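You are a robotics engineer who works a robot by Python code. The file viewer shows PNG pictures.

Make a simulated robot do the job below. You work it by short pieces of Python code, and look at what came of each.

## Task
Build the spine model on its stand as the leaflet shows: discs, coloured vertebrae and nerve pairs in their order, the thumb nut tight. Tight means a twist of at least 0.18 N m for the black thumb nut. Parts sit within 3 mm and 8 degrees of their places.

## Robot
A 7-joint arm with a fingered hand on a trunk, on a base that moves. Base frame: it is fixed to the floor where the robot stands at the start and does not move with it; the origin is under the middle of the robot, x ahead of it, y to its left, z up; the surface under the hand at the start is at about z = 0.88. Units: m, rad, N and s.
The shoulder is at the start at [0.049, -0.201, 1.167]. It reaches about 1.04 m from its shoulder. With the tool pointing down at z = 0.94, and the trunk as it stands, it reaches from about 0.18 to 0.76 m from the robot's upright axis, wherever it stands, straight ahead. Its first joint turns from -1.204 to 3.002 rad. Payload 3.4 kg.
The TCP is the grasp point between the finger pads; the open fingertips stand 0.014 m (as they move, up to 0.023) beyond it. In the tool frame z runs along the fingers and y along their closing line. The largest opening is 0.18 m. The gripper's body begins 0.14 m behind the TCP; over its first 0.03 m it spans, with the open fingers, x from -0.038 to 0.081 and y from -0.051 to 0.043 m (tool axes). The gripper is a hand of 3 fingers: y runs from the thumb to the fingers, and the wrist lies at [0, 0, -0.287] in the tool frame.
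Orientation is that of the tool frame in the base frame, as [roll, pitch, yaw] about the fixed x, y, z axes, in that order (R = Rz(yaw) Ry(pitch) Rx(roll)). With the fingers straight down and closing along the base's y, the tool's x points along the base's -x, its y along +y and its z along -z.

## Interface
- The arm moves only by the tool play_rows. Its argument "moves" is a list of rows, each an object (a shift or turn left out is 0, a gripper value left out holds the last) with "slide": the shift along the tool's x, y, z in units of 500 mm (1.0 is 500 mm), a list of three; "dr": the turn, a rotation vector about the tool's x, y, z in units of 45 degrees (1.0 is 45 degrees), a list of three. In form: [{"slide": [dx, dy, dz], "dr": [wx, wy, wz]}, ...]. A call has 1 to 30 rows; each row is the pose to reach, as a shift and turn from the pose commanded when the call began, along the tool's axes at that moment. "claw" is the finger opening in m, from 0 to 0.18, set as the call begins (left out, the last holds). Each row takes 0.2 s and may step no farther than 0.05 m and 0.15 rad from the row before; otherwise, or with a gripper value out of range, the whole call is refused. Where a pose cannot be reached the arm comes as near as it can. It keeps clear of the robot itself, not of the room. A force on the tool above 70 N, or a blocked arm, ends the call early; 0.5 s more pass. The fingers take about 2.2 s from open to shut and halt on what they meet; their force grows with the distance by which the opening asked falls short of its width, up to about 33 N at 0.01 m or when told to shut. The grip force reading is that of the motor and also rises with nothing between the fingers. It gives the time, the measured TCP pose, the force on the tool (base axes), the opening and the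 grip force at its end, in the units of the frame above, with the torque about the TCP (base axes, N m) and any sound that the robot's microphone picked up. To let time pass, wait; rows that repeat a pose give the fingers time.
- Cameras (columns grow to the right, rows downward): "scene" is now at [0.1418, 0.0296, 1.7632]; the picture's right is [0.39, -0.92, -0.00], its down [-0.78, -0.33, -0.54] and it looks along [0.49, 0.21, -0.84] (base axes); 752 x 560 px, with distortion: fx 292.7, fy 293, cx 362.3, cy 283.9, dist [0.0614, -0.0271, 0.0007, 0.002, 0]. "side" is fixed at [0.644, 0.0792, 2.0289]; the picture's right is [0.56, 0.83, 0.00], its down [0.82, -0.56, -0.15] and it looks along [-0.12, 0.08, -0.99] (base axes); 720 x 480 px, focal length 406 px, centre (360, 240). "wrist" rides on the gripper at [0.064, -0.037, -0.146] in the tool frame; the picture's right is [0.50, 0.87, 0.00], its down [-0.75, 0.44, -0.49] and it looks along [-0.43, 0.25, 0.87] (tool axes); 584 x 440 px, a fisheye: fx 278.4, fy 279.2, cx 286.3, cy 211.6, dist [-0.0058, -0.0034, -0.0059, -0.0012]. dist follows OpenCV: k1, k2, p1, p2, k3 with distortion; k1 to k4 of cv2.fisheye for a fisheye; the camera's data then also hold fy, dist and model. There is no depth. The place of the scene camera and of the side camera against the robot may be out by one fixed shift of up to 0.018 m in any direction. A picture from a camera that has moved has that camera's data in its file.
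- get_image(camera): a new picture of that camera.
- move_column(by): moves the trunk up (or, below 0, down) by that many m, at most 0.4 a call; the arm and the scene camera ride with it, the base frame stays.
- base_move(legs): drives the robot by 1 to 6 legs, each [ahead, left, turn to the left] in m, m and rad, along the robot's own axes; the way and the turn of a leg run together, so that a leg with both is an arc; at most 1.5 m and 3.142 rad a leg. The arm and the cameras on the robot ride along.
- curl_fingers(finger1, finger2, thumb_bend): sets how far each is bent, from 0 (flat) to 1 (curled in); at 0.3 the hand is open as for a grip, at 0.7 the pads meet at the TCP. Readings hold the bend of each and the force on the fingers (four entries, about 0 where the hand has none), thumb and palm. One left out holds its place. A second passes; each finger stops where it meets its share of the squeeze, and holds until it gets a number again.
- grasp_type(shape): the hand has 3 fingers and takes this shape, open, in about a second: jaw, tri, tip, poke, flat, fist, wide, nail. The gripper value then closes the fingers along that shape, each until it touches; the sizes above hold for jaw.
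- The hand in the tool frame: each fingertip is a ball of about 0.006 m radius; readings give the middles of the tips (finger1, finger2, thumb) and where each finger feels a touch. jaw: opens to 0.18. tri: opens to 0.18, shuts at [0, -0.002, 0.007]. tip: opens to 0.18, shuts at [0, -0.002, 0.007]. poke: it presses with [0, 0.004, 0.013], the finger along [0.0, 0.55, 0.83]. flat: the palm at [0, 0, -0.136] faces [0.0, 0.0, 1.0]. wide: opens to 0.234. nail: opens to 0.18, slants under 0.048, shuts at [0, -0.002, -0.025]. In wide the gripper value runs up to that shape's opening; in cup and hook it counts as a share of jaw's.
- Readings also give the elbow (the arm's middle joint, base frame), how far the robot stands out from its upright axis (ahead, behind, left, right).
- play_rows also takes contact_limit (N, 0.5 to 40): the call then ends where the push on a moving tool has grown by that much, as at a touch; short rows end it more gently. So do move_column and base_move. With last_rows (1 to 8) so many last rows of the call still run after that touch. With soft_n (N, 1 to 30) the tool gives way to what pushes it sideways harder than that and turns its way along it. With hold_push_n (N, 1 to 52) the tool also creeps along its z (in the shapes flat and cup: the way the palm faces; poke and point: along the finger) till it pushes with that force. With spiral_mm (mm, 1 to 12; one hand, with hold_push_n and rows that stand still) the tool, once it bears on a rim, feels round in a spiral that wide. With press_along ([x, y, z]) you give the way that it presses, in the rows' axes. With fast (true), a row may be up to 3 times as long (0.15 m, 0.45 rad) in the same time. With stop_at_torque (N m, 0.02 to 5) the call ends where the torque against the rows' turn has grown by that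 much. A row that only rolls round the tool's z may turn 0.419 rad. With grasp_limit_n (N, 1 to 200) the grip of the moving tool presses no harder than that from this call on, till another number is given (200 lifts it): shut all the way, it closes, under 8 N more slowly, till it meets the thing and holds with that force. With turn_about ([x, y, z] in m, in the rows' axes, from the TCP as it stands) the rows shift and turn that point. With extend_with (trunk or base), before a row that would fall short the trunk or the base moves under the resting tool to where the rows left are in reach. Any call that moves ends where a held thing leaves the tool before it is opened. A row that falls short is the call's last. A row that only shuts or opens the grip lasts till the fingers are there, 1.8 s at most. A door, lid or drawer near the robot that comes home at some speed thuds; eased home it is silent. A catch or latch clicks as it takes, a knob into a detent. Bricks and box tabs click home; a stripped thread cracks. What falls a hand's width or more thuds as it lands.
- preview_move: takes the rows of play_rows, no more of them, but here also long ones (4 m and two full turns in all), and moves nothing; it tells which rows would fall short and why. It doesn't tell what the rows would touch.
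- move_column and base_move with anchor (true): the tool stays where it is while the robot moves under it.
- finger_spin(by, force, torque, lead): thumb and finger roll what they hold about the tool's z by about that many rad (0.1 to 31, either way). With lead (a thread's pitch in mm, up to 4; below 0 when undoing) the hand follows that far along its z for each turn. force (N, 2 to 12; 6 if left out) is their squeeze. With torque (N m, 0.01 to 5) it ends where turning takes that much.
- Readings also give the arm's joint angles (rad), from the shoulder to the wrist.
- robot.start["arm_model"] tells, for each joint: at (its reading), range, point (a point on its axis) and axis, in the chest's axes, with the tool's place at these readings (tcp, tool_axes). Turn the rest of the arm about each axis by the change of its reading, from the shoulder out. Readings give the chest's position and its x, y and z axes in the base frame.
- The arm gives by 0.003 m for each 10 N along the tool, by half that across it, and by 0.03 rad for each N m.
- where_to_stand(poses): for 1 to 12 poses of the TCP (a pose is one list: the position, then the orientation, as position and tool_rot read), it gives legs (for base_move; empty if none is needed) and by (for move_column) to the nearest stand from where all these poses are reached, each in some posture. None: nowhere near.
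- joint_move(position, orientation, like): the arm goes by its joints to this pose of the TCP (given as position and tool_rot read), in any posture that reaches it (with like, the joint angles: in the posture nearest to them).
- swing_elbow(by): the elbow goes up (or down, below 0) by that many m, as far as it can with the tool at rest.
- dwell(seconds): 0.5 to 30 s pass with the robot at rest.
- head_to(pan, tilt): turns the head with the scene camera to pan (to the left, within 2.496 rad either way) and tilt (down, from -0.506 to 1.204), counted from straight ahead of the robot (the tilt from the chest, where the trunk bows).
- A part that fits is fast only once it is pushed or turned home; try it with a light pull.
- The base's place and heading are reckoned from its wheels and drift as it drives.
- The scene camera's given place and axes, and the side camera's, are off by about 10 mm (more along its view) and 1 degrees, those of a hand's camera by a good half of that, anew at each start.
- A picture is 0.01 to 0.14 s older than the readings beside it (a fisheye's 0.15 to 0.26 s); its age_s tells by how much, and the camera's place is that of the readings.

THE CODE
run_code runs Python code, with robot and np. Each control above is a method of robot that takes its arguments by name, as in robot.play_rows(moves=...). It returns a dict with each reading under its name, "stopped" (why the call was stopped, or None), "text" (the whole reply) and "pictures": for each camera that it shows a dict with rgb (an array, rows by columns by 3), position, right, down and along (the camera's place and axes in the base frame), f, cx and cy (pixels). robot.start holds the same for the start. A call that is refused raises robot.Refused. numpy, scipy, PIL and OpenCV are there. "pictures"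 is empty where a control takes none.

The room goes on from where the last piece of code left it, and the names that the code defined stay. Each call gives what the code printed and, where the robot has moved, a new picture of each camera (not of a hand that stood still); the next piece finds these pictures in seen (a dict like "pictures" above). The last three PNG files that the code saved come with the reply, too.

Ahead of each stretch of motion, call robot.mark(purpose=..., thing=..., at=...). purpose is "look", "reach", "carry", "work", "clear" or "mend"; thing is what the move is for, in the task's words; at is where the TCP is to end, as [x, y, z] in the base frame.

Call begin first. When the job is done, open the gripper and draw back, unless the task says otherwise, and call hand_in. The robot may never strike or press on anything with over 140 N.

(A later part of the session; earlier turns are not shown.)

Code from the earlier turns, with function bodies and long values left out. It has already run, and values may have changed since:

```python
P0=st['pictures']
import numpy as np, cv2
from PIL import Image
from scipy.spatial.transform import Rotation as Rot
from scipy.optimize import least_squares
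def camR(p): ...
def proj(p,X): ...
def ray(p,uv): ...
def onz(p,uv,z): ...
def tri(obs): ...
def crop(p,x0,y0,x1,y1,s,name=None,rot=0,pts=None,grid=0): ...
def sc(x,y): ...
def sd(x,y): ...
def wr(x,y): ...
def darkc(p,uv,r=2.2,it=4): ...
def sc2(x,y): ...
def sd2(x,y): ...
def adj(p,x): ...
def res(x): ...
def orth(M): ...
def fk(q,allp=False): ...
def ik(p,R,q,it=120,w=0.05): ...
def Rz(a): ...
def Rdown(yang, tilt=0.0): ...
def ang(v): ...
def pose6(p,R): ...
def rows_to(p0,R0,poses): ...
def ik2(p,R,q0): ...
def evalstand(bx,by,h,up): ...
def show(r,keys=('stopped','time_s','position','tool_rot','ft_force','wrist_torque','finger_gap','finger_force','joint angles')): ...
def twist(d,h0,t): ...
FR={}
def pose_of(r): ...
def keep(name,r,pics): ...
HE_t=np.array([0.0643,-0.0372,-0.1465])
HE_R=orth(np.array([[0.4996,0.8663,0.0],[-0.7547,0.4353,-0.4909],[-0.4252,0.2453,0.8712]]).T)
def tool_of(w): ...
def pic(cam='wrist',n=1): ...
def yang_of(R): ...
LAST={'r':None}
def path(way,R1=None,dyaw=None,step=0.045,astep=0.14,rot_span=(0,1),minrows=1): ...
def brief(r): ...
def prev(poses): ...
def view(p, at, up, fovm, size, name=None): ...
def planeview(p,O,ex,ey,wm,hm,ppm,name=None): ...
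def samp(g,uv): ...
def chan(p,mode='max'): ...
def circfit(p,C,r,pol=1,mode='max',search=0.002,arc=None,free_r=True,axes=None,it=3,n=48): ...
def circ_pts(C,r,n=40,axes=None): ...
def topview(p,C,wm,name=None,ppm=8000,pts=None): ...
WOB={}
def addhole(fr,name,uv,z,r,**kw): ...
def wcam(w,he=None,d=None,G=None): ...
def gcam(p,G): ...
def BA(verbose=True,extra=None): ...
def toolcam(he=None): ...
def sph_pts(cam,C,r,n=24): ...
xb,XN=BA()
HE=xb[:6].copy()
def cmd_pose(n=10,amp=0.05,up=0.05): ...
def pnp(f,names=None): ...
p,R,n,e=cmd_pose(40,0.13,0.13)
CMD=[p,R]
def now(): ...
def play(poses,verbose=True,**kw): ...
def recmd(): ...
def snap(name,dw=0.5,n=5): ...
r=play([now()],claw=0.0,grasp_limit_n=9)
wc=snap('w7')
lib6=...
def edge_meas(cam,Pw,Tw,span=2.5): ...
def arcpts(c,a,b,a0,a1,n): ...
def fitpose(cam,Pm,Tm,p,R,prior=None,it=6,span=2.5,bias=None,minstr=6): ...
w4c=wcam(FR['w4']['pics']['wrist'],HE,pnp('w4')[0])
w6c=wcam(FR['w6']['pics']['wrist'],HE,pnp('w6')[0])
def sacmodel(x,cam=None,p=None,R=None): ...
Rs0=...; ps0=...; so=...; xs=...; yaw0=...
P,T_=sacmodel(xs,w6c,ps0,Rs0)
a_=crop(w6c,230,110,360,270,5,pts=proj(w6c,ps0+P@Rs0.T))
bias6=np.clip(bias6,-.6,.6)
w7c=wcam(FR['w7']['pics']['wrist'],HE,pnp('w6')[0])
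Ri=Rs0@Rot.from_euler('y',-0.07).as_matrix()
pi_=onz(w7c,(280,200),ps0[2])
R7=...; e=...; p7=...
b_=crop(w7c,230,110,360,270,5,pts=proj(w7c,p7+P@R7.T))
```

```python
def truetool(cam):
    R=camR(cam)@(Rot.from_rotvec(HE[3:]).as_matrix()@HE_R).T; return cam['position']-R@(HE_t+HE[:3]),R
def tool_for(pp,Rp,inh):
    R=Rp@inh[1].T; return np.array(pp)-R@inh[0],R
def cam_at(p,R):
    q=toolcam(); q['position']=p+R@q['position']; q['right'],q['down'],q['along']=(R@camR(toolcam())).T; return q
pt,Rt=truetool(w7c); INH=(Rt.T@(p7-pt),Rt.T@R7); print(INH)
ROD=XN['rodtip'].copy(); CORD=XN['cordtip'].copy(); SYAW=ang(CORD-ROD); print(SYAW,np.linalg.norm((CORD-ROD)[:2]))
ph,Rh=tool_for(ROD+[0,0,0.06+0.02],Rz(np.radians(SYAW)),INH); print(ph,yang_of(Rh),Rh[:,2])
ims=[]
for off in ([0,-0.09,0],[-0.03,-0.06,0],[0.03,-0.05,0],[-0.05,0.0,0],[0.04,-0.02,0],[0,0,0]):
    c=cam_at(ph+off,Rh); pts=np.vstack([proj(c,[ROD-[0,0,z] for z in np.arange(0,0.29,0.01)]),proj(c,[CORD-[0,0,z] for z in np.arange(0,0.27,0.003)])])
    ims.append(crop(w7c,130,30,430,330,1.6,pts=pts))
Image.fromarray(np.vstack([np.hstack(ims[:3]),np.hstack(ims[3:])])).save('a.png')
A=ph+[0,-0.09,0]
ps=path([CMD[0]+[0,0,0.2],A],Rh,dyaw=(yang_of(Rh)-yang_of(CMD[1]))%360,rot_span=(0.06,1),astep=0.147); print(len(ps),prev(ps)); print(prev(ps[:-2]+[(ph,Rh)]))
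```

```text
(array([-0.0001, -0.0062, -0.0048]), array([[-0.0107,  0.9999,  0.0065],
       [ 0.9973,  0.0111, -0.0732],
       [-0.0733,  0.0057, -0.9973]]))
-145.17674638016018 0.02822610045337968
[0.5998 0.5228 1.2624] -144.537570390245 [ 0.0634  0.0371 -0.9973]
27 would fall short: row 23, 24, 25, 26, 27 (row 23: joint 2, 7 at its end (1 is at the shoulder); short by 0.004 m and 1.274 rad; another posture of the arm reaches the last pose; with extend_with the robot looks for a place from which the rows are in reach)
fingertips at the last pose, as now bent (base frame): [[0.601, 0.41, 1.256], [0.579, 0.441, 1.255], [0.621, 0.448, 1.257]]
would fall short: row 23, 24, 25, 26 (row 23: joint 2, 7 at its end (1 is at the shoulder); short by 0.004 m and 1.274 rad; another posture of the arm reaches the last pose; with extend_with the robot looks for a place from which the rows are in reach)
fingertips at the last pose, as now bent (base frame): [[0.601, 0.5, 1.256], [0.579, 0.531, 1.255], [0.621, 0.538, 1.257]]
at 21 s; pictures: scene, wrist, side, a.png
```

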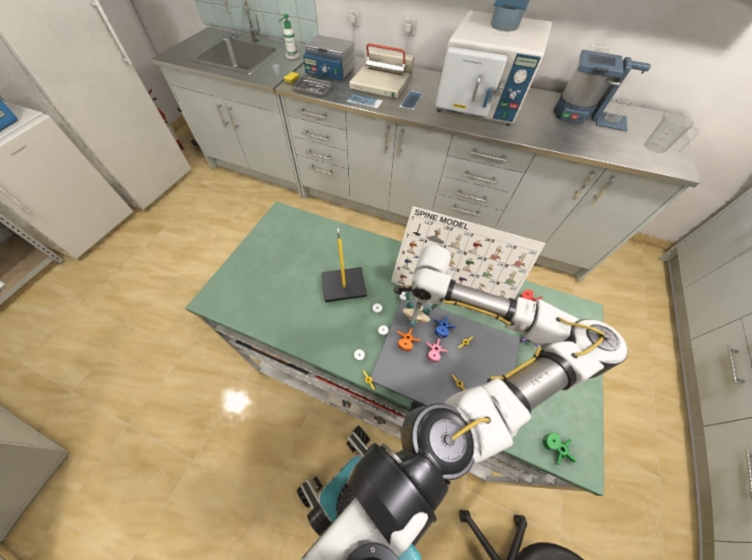

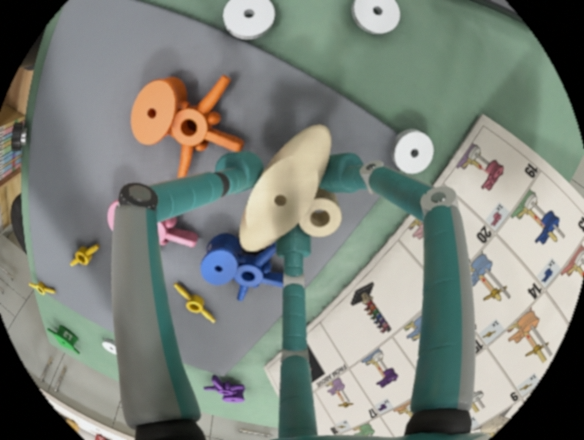

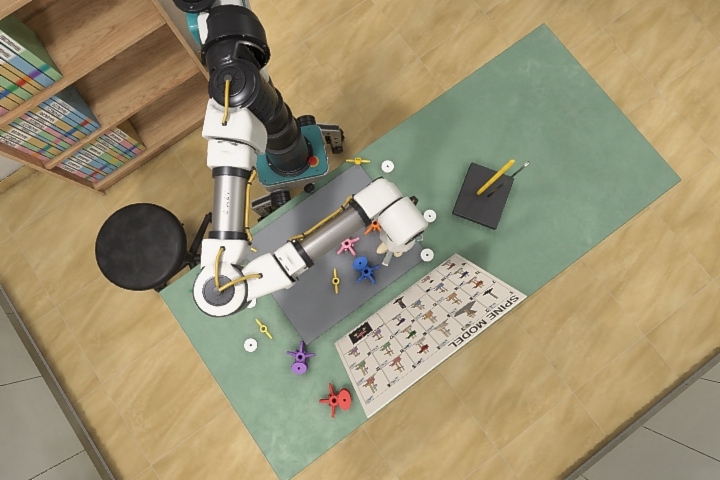

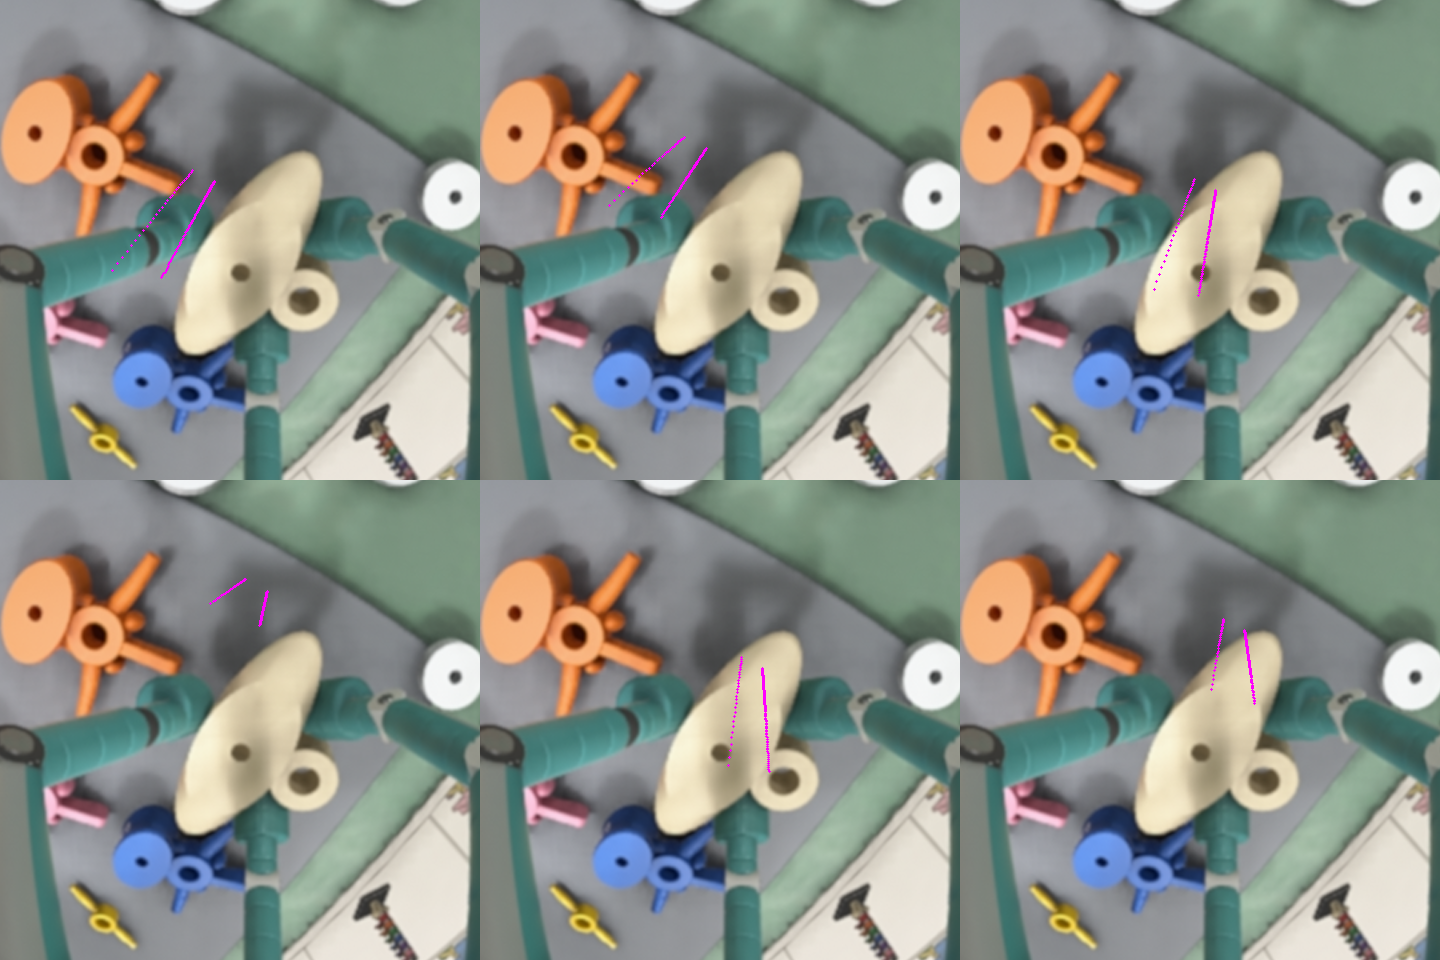

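```python
def rows_to(p0,R0,poses):
    out=[]; last=np.zeros(3)
    for p,R in poses:
        v=Rot.from_matrix(R0.T@R).as_rotvec(); a=np.linalg.norm(v)
        if a>1e-6:
            v2=v*(a-2*np.pi)/a
            if np.linalg.norm(v2-last)<np.linalg.norm(v-last): v=v2
        last=v
        out.append({'slide':list(map(float,R0.T@(np.array(p)-p0)/0.5)),'dr':list(map(float,v/(np.pi/4)))})
    return out
A0=ph+[0,-0.16,0]
ps=path([CMD[0]+[0,0,0.2],A0],Rh,dyaw=(yang_of(Rh)-yang_of(CMD[1]))%360,rot_span=(0.06,1),astep=0.14); t=prev(ps); print(len(ps),t)
if 'every row' in t:
    robot.mark(purpose='carry',thing='sacrum',at=[ph[0],ph[1],1.056])
    r=play(ps)
    wc=snap('w8')
    crop(wc,130,90,370,310,5,'a.png',grid=10,pts=proj(wc,[ROD,CORD,XN['rodbase'],XN['cordbase']]+[XN['c'+c] for c in '1234']))
```

```text
29 every row is in reach
fingertips at the last pose, as now bent (base frame): [[0.601, 0.34, 1.256], [0.579, 0.371, 1.255], [0.621, 0.378, 1.257]]
t 27.7 stop: None | p [0.6008 0.3641 1.2632] yang -144.5 z [ 0.0583  0.038  -0.9976] F [0.5, -0.1, -0.3] M [0.0, 0.01, -0.01] gap 0.0391 ff 8.5 [6.0, 6.1, 0.0, 0.1, 11.8, 0.1] q [-0.014, 2.046, 0.442, 1.822, 2.073, -1.759, -2.157]
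   > touch: [[0.0195, 0.0084, 0.0056], [-0.0187, 0.0069, 0.0062], [-0.0002, -0.0236, 0.0059]]
w8 cam-cmd [-0.4356  0.6827  1.4506] [0.1778 3.8084 0.3825] read-cmd [0.9527 1.2737 0.6679] ['mean force: [-0.18, -0.22, -0.72]']
at 28 s; pictures: scene, wrist, side, a.png
```

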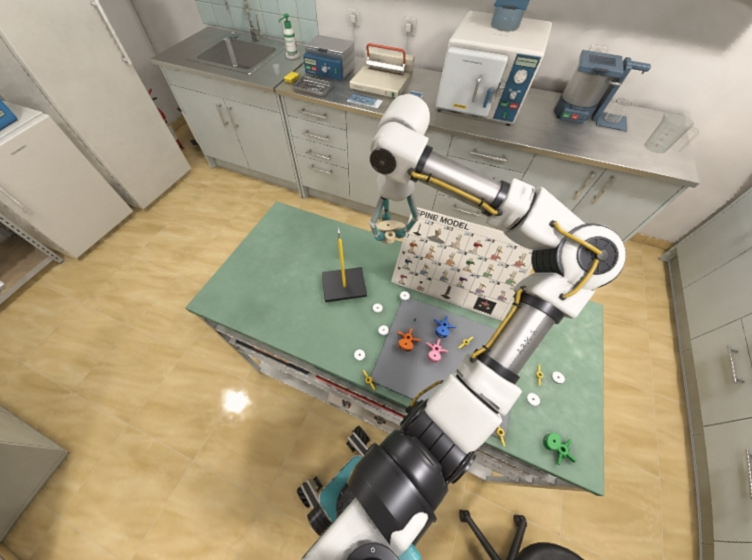

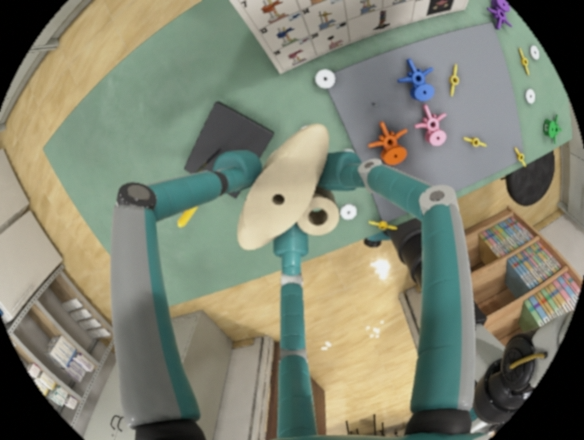

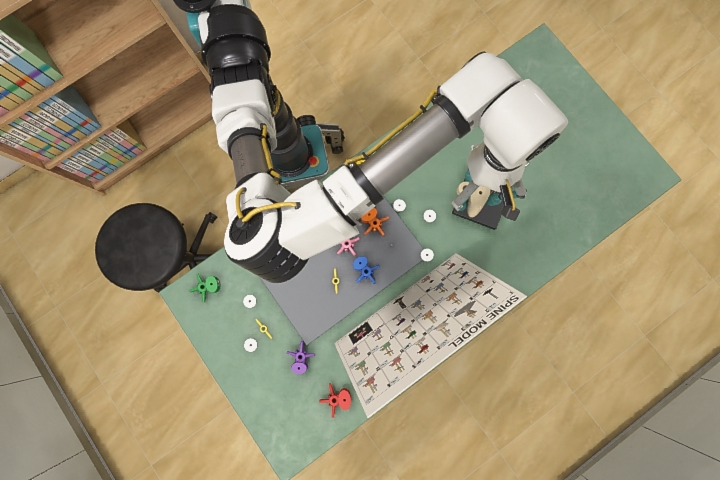

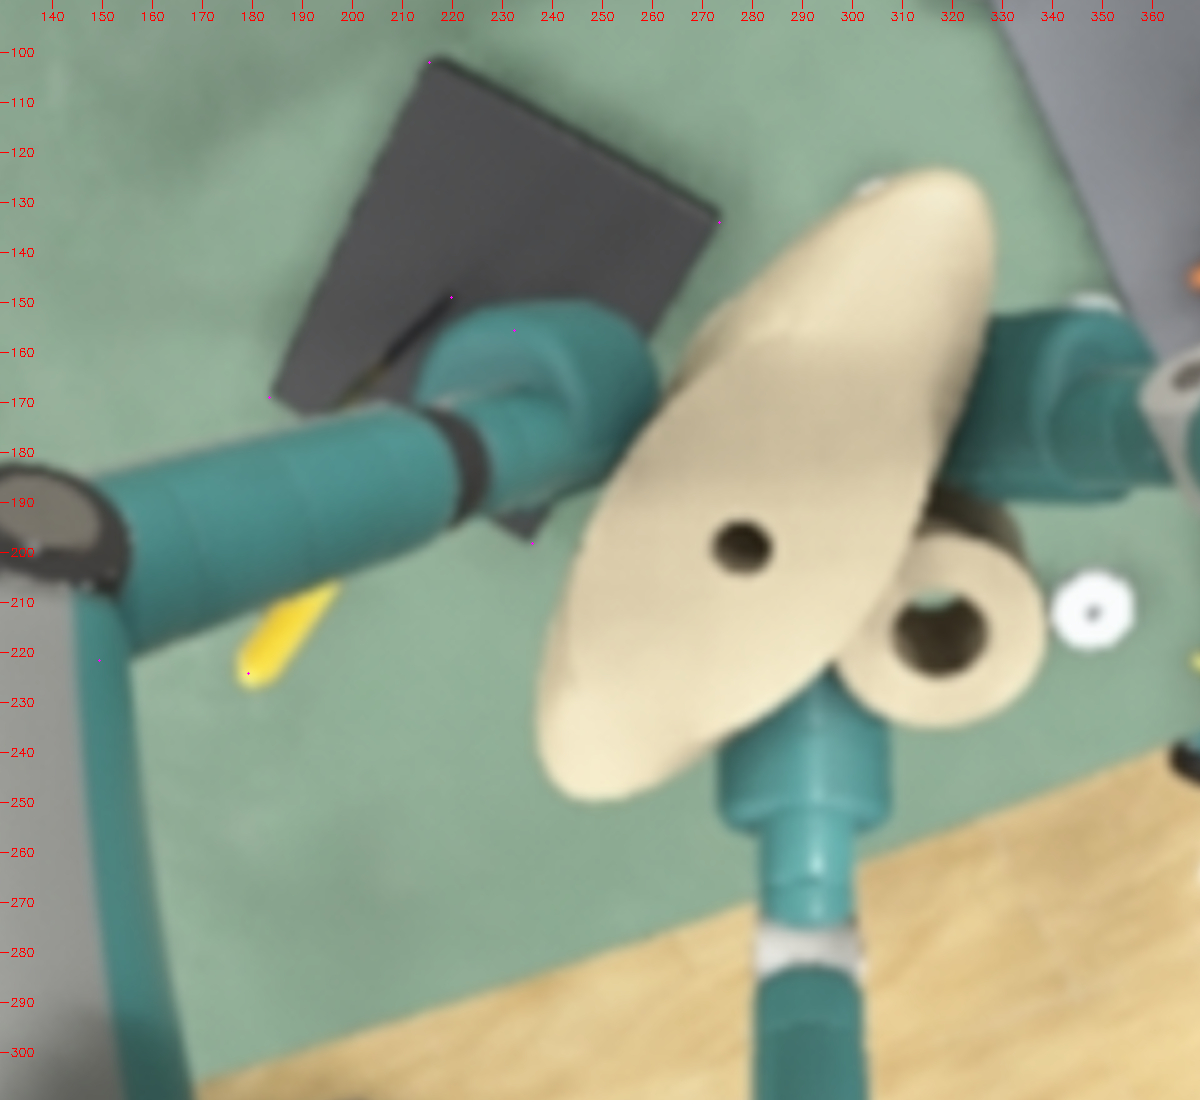

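```python
crop(wc,350,40,480,180,8,'b.png',grid=10)
def sacfit(name,inh):
    q=dict(toolcam()); q['rgb']=FR[name]['pics']['wrist']['rgb']
    P,T_=sacmodel(xs,q,*inh)
    p,R,e,sd_=fitpose(q,P,T_,*inh,bias=bias6,span=3)
    print('in hand',p*1e3,'axis',R[:,2],'x',R[:,0],'foot',(p+R@[0,0,-0.06])*1e3,e)
    return (p,R),crop(q,220,110,360,270,5,pts=proj(q,p+P@R.T))
INH7,_=sacfit('w7',INH); INH8,im8=sacfit('w8',INH)
A=ph+[-0.038,-0.042,0]
r=play(path([A],step=0.035))
wc=snap('w9'); INH9,im9=sacfit('w9',INH8)
Image.fromarray(np.hstack([im8,im9])).save('c.png')
crop(wc,190,60,330,200,8,'a.png',grid=10,pts=proj(wc,[ROD,CORD,XN['rodbase'],XN['cordbase']]+[XN['c'+c] for c in '1234']))
```

```text
in hand [-0.1578 -6.2235 -4.7153] axis [ 0.0066 -0.0737 -0.9973] x [-0.0105  0.9972 -0.0737] foot [-0.5524 -1.8041 55.1204] 0.11326343028007654
in hand [-0.2499 -7.4841 -4.5817] axis [-0.0051 -0.055  -0.9985] x [-0.0141  0.9984 -0.0549] foot [ 0.0579 -4.183  55.3266] 0.138512376600175
t 29.6 stop: None | p [0.5613 0.483  1.2616] yang -144.5 z [ 0.0596  0.0327 -0.9977] F [0.4, 0.0, -0.8] M [0.02, 0.01, -0.02] gap 0.0391 ff 8.9 [5.9, 6.3, 0.0, 0.0, 11.8, 0.0] q [-0.347, 2.306, 0.607, 1.653, 2.187, -1.587, -2.119]
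   > touch: [[0.0188, 0.0088, 0.0065], [-0.0194, 0.0071, 0.0063], [-0.0004, -0.0226, 0.005]]
w9 cam-cmd [-0.0736  0.8947 -1.0034] [1.6817 5.3565 0.5886] read-cmd [-0.2473  1.9737 -0.7321] ['mean force: [-0.18, 0.19, -1.1]']
in hand [-0.1848 -7.481  -4.5708] axis [-0.0024 -0.0544 -0.9985] x [-0.0148  0.9984 -0.0543] foot [-0.0408 -4.2176 55.3402] 0.14488268562685658
at 30 s; pictures: scene, wrist, side, b.png, c.png, a.png
```

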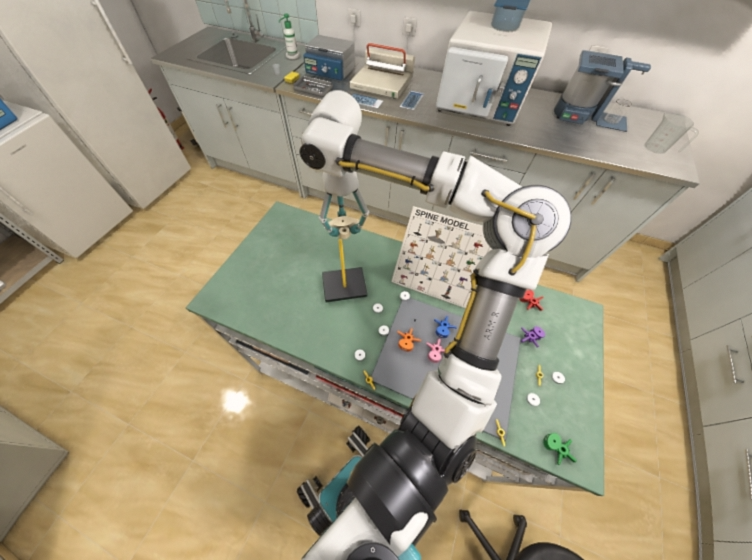

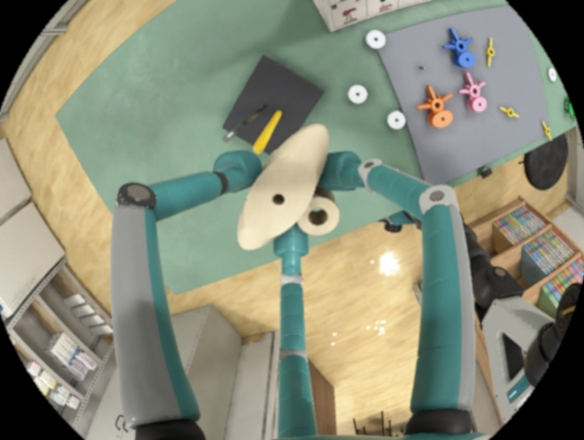

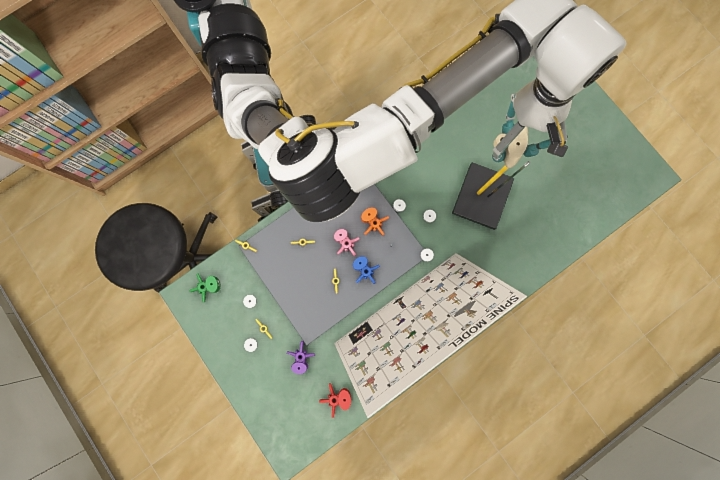

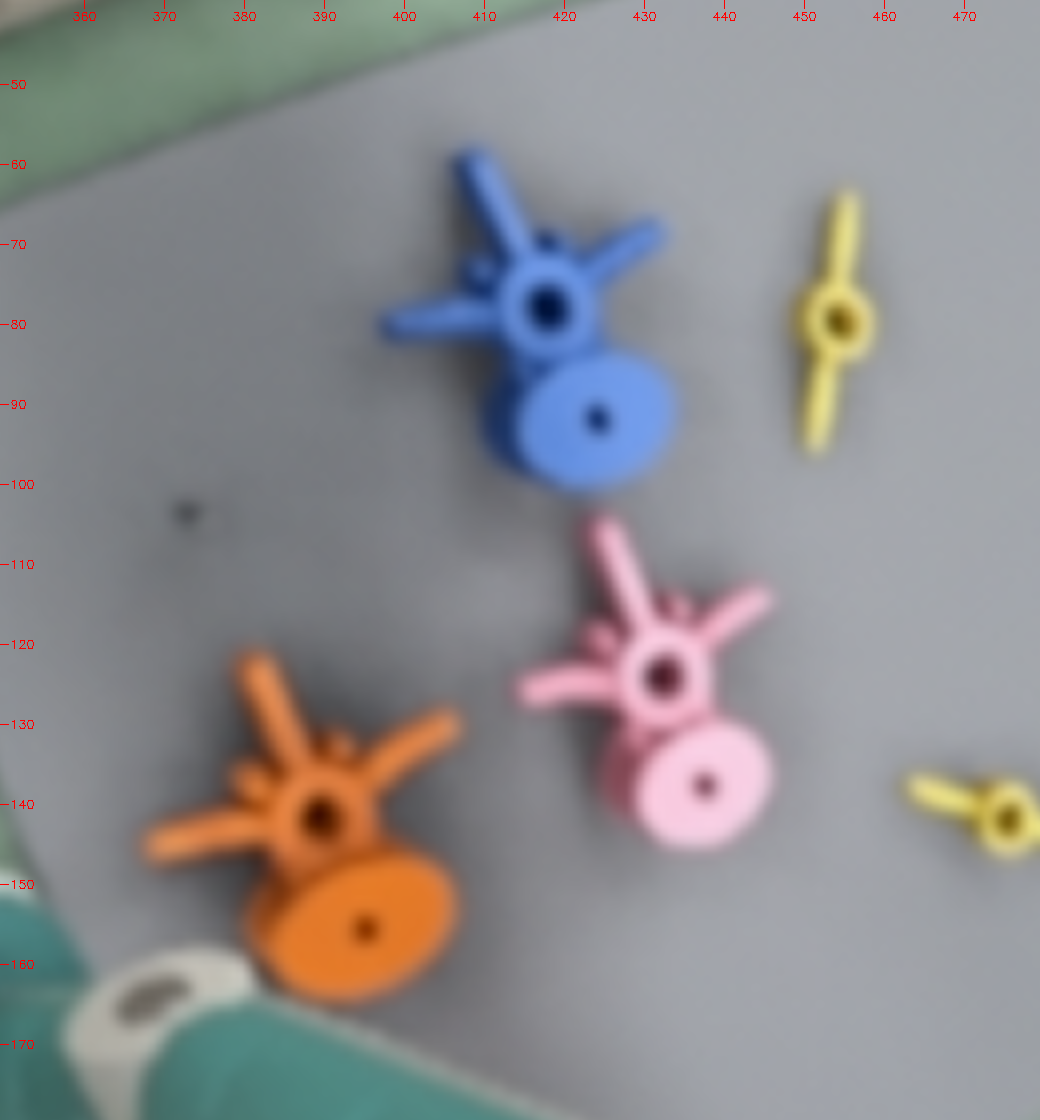

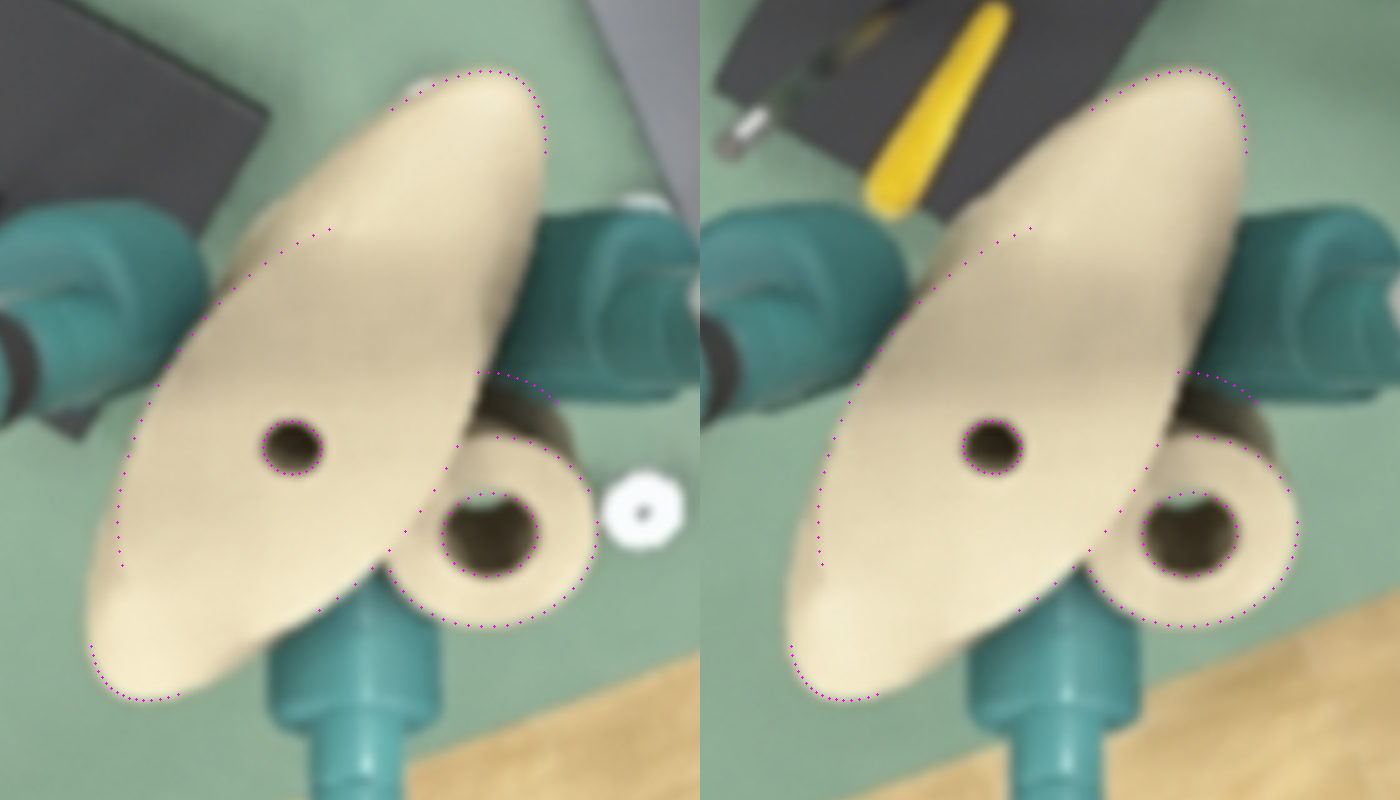

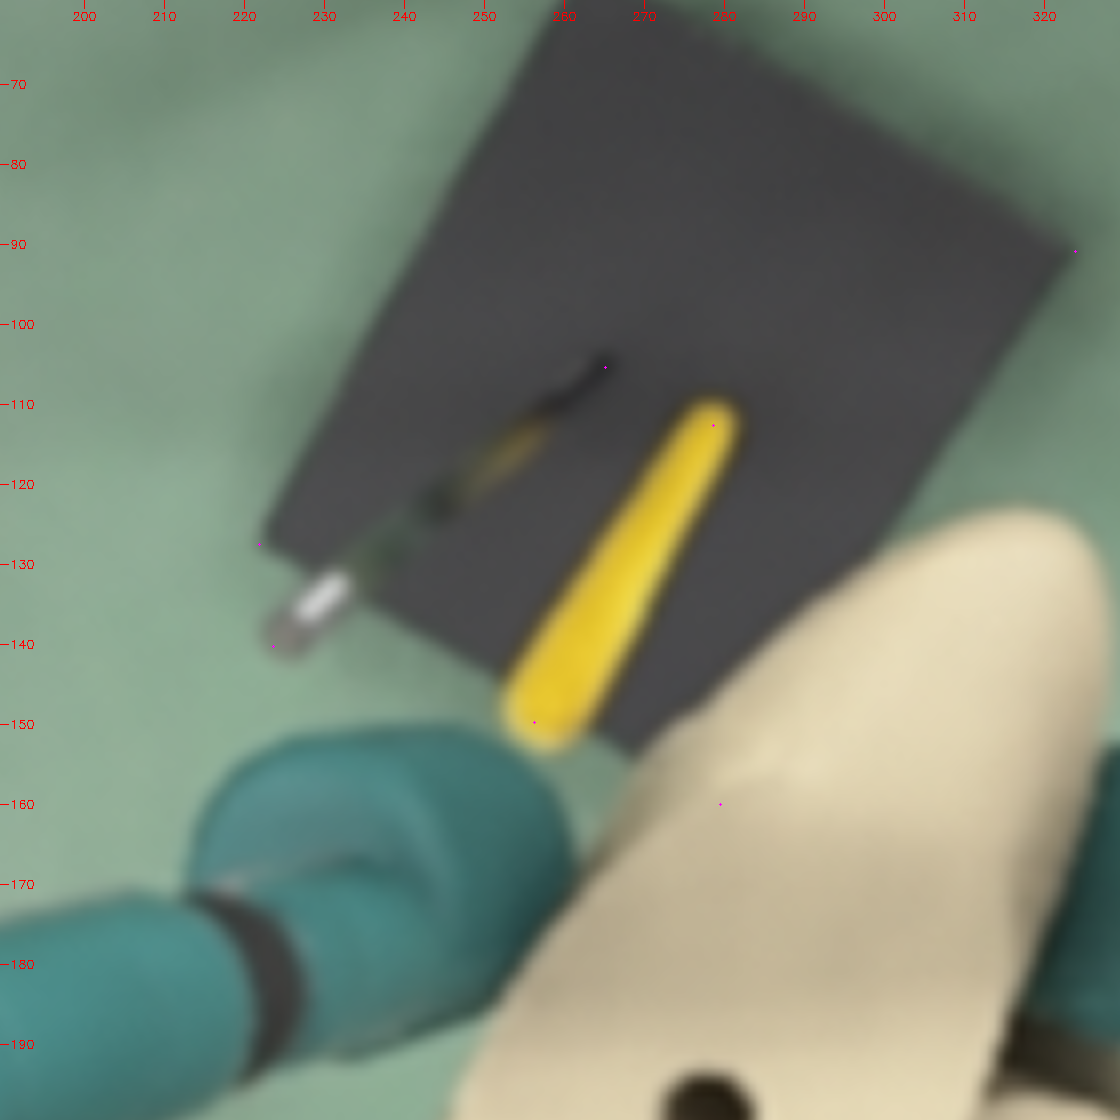

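```python
FR['w9']['pics']['wrist']=pic('wrist',12)
ims=[]
for f in ('w6','w7','w8','w9'):
    im=FR[f]['pics']['wrist']
    ims.append(np.vstack([crop(im,250,130,300,190,7,grid=10),crop(im,297,180,347,240,7,grid=10)]))
Image.fromarray(np.hstack(ims)).save('a.png')
crop(FR['w4']['pics']['wrist'],255,110,335,195,10,'b.png',grid=10)
```

```text
at 30 s; pictures: a.png, b.png
```

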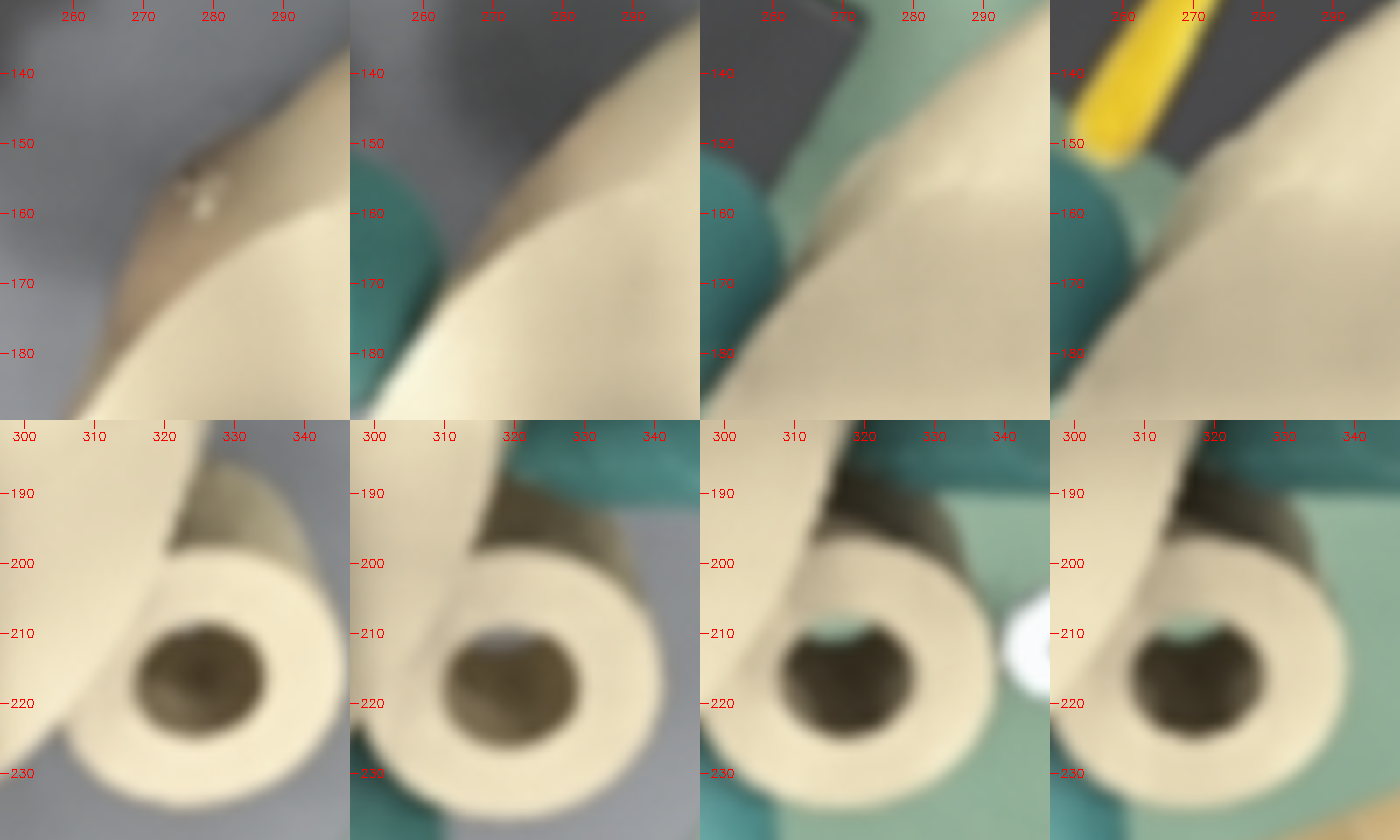

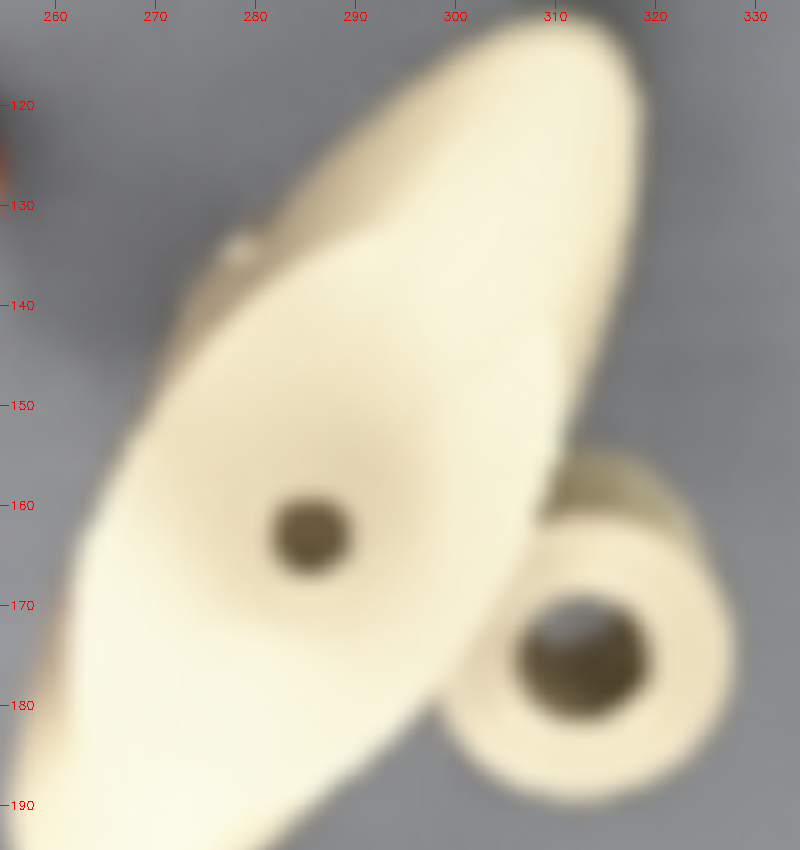

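```python
def extra(x,fa=(140,190),ca=(265,315)):
    fb,fa_,h2,r2=x
    L=[arcpts([0,0,-0.060],fb,fa_,fa[0],fa[1],12),arcpts([xs[0],0,-h2],r2,r2,ca[0],ca[1],8),arcpts([xs[0],0,-xs[2]],xs[3],xs[3],40,65,6)]
    return np.vstack([l[0] for l in L]),np.vstack([l[1] for l in L])
xe=np.array([0.0135,0.016,0.026,0.006])
for k in range(5):
    M=[]
    for cam in (w4c,w6c):
        P,T_=extra(xe); uv,nrm,off,stg=edge_meas(cam,ps0+P@Rs0.T,T_@Rs0.T,3); wt=np.clip(stg/10,0,1)
        if cam is w6c: wt[12:20]=0
        M.append((uv+nrm*off[:,None],nrm,wt))
    so=least_squares(lambda x:np.concatenate([wt*((proj(cam,ps0+extra(x)[0]@Rs0.T)-tg)*nrm).sum(1)/0.15 for cam,(tg,nrm,wt) in zip((w4c,w6c),M)]+[(x-[0.0135,0.016,0.026,0.006])/[.004,.004,.004,.0003]]),xe,loss='cauchy',x_scale=1e-3); xe=so.x
print(xe*1e3,np.round(so.fun*0.15,1))
ims=[crop(w4c,240,110,350,240,5,pts=proj(w4c,ps0+extra(xe)[0]@Rs0.T)),crop(w6c,240,110,350,240,5,pts=proj(w6c,ps0+extra(xe)[0]@Rs0.T))]
def sacfit2(name,inh):
    q=dict(toolcam()); q['rgb']=FR[name]['pics']['wrist']['rgb']
    P,T_=sacmodel(xs,q,*inh); keepi=np.ones(len(P),bool); keepi[114:124]=False; keepi[24:48]=False
    P2,T2=extra(xe,(150,178),(270,310))
    PP=np.vstack([P[keepi],P2]); TT=np.vstack([T_[keepi],T2])
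    p,R,e,sd_=fitpose(q,PP,TT,*inh,bias=np.r_[bias6[keepi],np.zeros(len(P2))],span=2.5)
    print('in hand',p*1e3,'axis',R[:,2],'x',R[:,0],'foot',(p+R@[0,0,-0.06])*1e3,e,sd_*1e3)
    return (p,R),crop(q,240,110,350,240,5,pts=proj(q,p+PP@R.T))
I8,_=sacfit2('w8',INH8); I9,im=sacfit2('w9',INH9)
Image.fromarray(np.hstack(ims+[im])).save('a.png')
```

```text
[12.7109 13.3012 26.      6.    ] [-0.2  0.1  0.5  0.7  0.7  0.6  0.4  0.1 -0.  -0.  -0.  -0.   0.   0.  -0.  -0.  -0.  -0.  -0.  -0.  -0.  -0.3 -0.2  0.1 -0.  -0.  -2.4 -2.6 -2.5 -2.5 -2.4
 -0.  -0.  -0.  -0.  -0.  -0.1 -0.2  0.   0.   0.   0.   0.   0.   0.   0.   0.6  0.2  0.1  0.  -0.1 -0.1 -0.  -0.1  0.   0. ]
in hand [-0.2309 -7.4713 -5.0892] axis [-0.01   -0.0389 -0.9992] x [-0.0163  0.9991 -0.0387] foot [ 0.3711 -5.1393 54.8624] 0.1893641309704491 [0.0509 0.0486 0.1192 1.2492 2.5155 1.3265]
in hand [-0.1682 -7.456  -5.0555] axis [-0.0082 -0.0389 -0.9992] x [-0.0163  0.9991 -0.0388] foot [ 0.3225 -5.12   54.897 ] 0.1981557578766391 [0.0464 0.0499 0.1296 1.6759 2.4969 1.2049]
at 30 s; pictures: a.png
```

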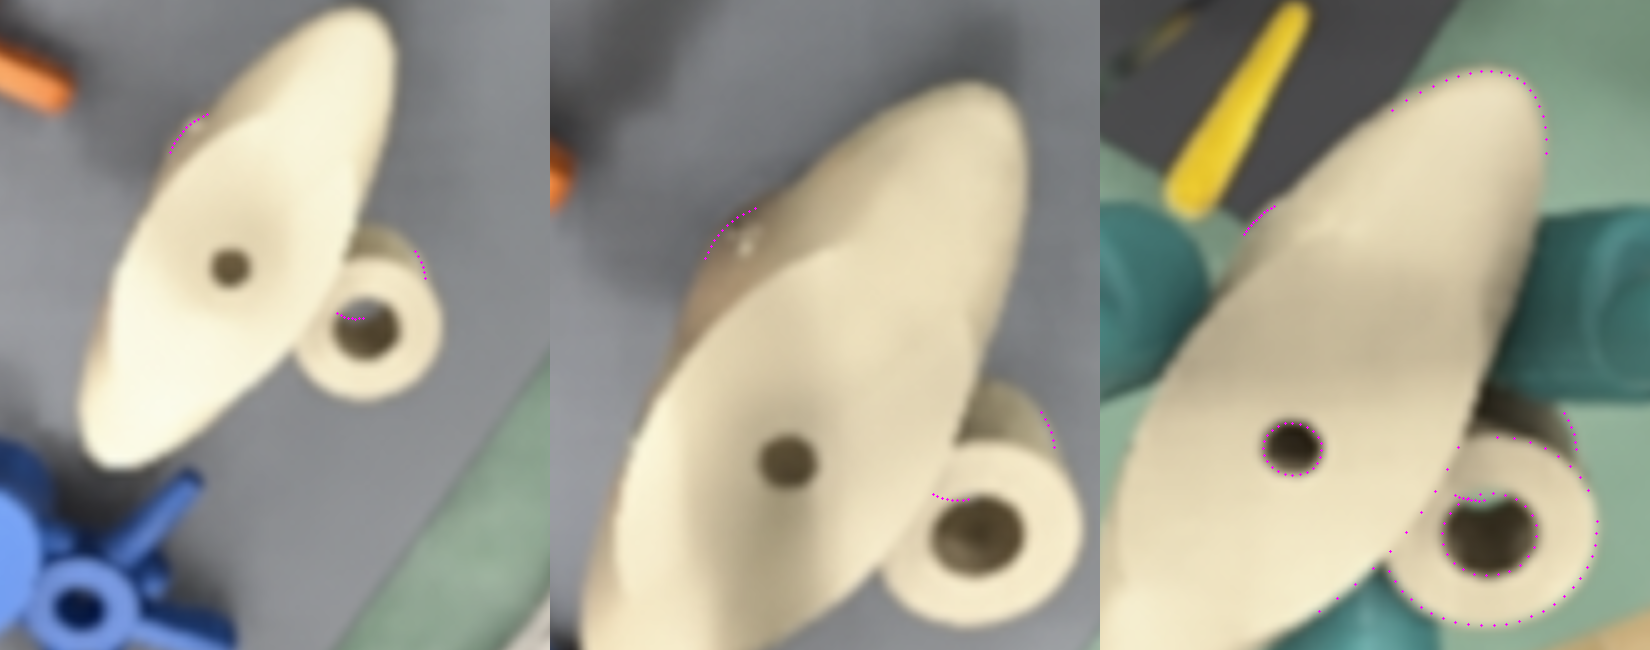

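```python
def auto_holes(f,names,tol=2.0,verbose=False):
    cam=wcam(FR[f]['pics']['wrist'])
    for n in names:
        r_=0.006 if n[-2:]=='_c' else 0.0032
        u0=proj(cam,XN[n])[0]
        if not(6<u0[0]<578 and 6<u0[1]<434): continue
        d=np.linalg.norm(XN[n]-cam['position']); rp=r_/d*278
        u1=darkc(cam,u0,rp+0.8) if n[-2:]!='_c' else u0
        C,rr,e=circfit(cam,onz(cam,u1,XN[n][2]),r_,search=max(0.002,d/278*2.0))
        u=proj(cam,C)[0]
        ok=np.linalg.norm(u-u0)<tol and abs(rr-r_)<0.0009 and e<0.35
        if ok: WOB[f,n]=u
        if verbose or not ok: print(f,n,'ok' if ok else 'skip',u-u0,'r %.2f e %.2f'%(rr*1e3,e))
for k in [k for k in WOB if k[0]=='w5']: del WOB[k]
auto_holes('w8',['dA','dD','or_r','pk_r','bl_r','dE','dF','or_c','bl_c','pk_c','gr_r'],verbose=True)
auto_holes('w9',['dA','dB','dC','or_r','pk_r','bl_r','dE','or_c','bl_c','pk_c'],verbose=True)
WOB['w9','rodtip']=np.array([225.2,139.0]); WOB['w9','rodbase']=np.array([265,105.2]); WOB['w9','cordbase']=np.array([278.6,112.3]); WOB['w9','c4']=np.array([221.7,126.9]); WOB['w9','c2']=np.array([323.8,90.8])
WOB['w9','cordtip']=np.array([256.9,149.3]); WOB['w8','cordtip']=np.array([180,224.3]); WOB['w8','rodbase']=np.array([219.7,148.6]); WOB['w8','c4']=np.array([183,168]); WOB['w8','c3']=np.array([236,198]); WOB['w8','c2']=np.array([274,133.3]); WOB['w8','c1']=np.array([215,101.3])
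xb,XN=BA(); HE=xb[:6].copy(); SIDE=gcam(adj(P0['side'],xb[18:24]),xb[6:12])
```

```text
w8 dA ok [ 0.0852 -0.0629] r 2.81 e 0.11
w8 dD ok [-0.1387 -0.1367] r 3.33 e 0.18
w8 or_r ok [ 0.0484 -0.1547] r 3.20 e 0.10
w8 pk_r ok [-0.1075 -0.276 ] r 3.08 e 0.13
w8 bl_r ok [-0.1413 -0.1731] r 3.11 e 0.06
w8 dE skip [-0.3838 -0.2734] r 3.83 e 0.45
w8 dF skip [-0.4225 -0.1205] r 3.97 e 0.44
w8 or_c skip [-0.1937 -0.4005] r 4.63 e 0.11
w8 bl_c skip [-0.129  -0.1206] r 4.93 e 0.05
w8 pk_c skip [-0.3149 -0.1079] r 4.97 e 0.14
w8 gr_r ok [-0.3917 -0.6793] r 4.00 e 0.14
w9 dA ok [-0.5266  0.183 ] r 2.90 e 0.02
w9 dB ok [-0.6858 -0.1997] r 2.83 e 0.03
w9 dC ok [-0.3902 -0.4798] r 3.02 e 0.18
w9 or_r ok [-0.4848 -0.399 ] r 3.16 e 0.08
w9 pk_r ok [-0.7245 -0.2927] r 3.24 e 0.12
w9 bl_r ok [-0.6908 -0.1537] r 3.25 e 0.14
w9 dE skip [-1.2372 -0.5344] r 4.01 e 0.36
w9 or_c skip [-0.6477 -0.3621] r 4.93 e 0.08
w9 bl_c skip [-0.7424 -0.077 ] r 4.76 e 0.09
w9 pk_c skip [-0.7644 -0.2399] r 4.85 e 0.19
cost 40.98245728142378 HE [ 0.0001 -0.0049 -0.0027 -0.0116  0.0032 -0.0025] +- [0.0006 0.0006 0.0047 0.0013 0.0013 0.0029]
G [ 0.0011  0.001   0.0006 -0.0005  0.0002  0.002 ]
w3 [ 0.0001 -0.0001 -0.0002  0.0003  0.0001  0.0002] {'sac_r': (-0.1, -0.1), 'sac_c': (-0.1, -0.0), 'dA': (0.2, 0.1), 'dB': (-0.1, 0.0), 'dC': (-0.0, 0.0), 'dD': (0.1, 0.0), 'rodtip': (-0.1, -0.2), 'cordtip': (0.1, -0.0), 'cordbase': (0.1, -0.1), 'c1': (0.8, 0.3), 'c4': (-0.4, -0.1), 'c3': (-0.2, 0.1), 'c2': (-0.0, -0.7)}
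w4 [-0.0005  0.0009  0.0001 -0.0001  0.0002 -0.0008] {'sac_r': (-0.1, -0.1), 'sac_c': (-0.0, 0.1), 'or_r': (0.0, 0.0), 'or_c': (-0.0, -0.0), 'bl_r': (-0.1, -0.1), 'bl_c': (0.0, 0.1), 'pk_c': (-0.1, 0.0), 'dB': (0.0, -0.1), 'dC': (0.1, -0.1), 'nA': (-0.1, -0.1), 'c2': (0.1, 0.3), 'c1': (-0.2, 0.9), 'gr_r': (0.2, 0.1), 'pu_r': (-0.0, -0.0), 'dF': (-0.2, -0.0), 'm1': (0.4, 0.2), 'l1': (0.1, 0.1)}
w6 [ 0.0004 -0.0005 -0.0002 -0.0005  0.0001  0.0005] {'sac_r': (0.0, 0.0), 'sac_c': (0.0, -0.1), 'or_r': (-0.1, -0.1), 'bl_r': (0.0, -0.0), 'bl_c': (-0.0, -0.1), 'pk_c': (0.0, -0.0), 'dB': (-0.0, 0.0), 'dC': (-0.0, 0.1)}
w8 [-0.      0.     -0.0001  0.      0.0002  0.    ] {'dA': (-0.0, -0.0), 'dD': (0.1, -0.0), 'or_r': (-0.0, -0.1), 'pk_r': (-0.0, -0.0), 'bl_r': (0.1, -0.0), 'gr_r': (-0.1, 0.2), 'cordtip': (-0.3, -0.1), 'rodbase': (0.2, 0.2), 'c4': (0.3, 0.4), 'c3': (0.0, -0.0), 'c2': (-0.4, 0.5), 'c1': (0.2, 0.2)}
w9 [-0.0001 -0.0001  0.0004 -0.0012  0.     -0.0001] {'dA': (0.1, -0.1), 'dB': (0.1, -0.0), 'dC': (-0.0, 0.2), 'or_r': (-0.1, 0.0), 'pk_r': (0.0, -0.0), 'bl_r': (0.0, -0.0), 'rodtip': (-0.3, 0.2), 'rodbase': (-0.0, -0.1), 'cordbase': (-0.1, 0.1), 'c4': (-0.2, 0.1), 'c2': (-0.0, -0.1), 'cordtip': (0.2, -0.1)}
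dA [0.6451 0.288  0.8939] [0.0005 0.0006 0.005 ]
dB [0.5578 0.3598 0.8864] [0.0004 0.0005 0.0049]
dC [0.4851 0.3052 0.8905] [0.0004 0.0005 0.0049]
dD [0.3703 0.343  0.8883] [0.0007 0.0007 0.0051]
sac_r [0.5677 0.2198 0.946 ] [0.0006 0.0006 0.0049]
sac_c [0.5956 0.2209 0.9401] [0.0008 0.0008 0.0051]
or_r [0.4627 0.2155 0.9121] [0.0006 0.0007 0.0049]
or_c [0.4904 0.2165 0.9056] [0.0007 0.0009 0.0054]
pk_r [0.4665 0.1177 0.9123] [0.0009 0.0008 0.005 ]
pk_c [0.4945 0.1183 0.9057] [0.0009 0.0012 0.0051]
bl_r [0.5615 0.1193 0.9122] [0.0008 0.0008 0.0049]
bl_c [0.5896 0.1202 0.9061] [0.0009 0.0012 0.0051]
rodtip [0.6049 0.5252 1.1886] [0.0008 0.0007 0.0049]
cordtip [0.5816 0.5095 1.1671] [0.0007 0.0006 0.0049]
cordbase [0.5819 0.5095 0.8965] [0.0008 0.0008 0.0051]
rodbase [0.605  0.5262 0.897 ] [0.0008 0.0009 0.0052]
c1 [0.6921 0.4906 0.8962] [0.001  0.0011 0.0051]
c2 [0.5865 0.4174 0.8956] [0.0006 0.0007 0.0051]
c3 [0.4975 0.5472 0.8962] [0.001  0.0011 0.0052]
c4 [0.6038 0.6205 0.8955] [0.0011 0.0012 0.0052]
nE [0.3088 0.2801 0.8863] [0.0016 0.0021 0.0064]
dE [ 0.4779 -0.192   0.8888] [0.0017 0.0016 0.0051]
dF [ 0.5802 -0.2515  0.8884] [0.0019 0.0018 0.005 ]
pu_r [ 0.7036 -0.1714  0.906 ] [0.0017 0.0017 0.005 ]
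pu_c [ 0.6811 -0.1534  0.9035] [0.0032 0.0025 0.0081]
rd_r [ 0.8383 -0.1152  0.9049] [0.0019 0.0017 0.0053]
rd_c [ 0.8249 -0.1398  0.8994] [0.0037 0.0026 0.0078]
gr_r [ 0.3818 -0.2517  0.9051] [0.0019 0.0019 0.005 ]
gr_c [ 0.3734 -0.2783  0.8986] [0.0027 0.0035 0.0091]
nA [0.5637 0.0362 0.8969] [0.0012 0.0013 0.0051]
nB [0.4213 0.0184 0.8946] [0.0015 0.0015 0.0077]
nC [ 0.5623 -0.1996  0.8891] [0.0022 0.0024 0.0071]
m1 [ 0.6648 -0.125   0.8858] [0.0018 0.0019 0.0052]
l1 [ 0.7031 -0.0611  0.8842] [0.0017 0.0017 0.0052]
l2 [0.6858 0.3594 0.8837] [0.0018 0.0023 0.0063]
at 30 s; pictures: none, as the robot has not moved
```

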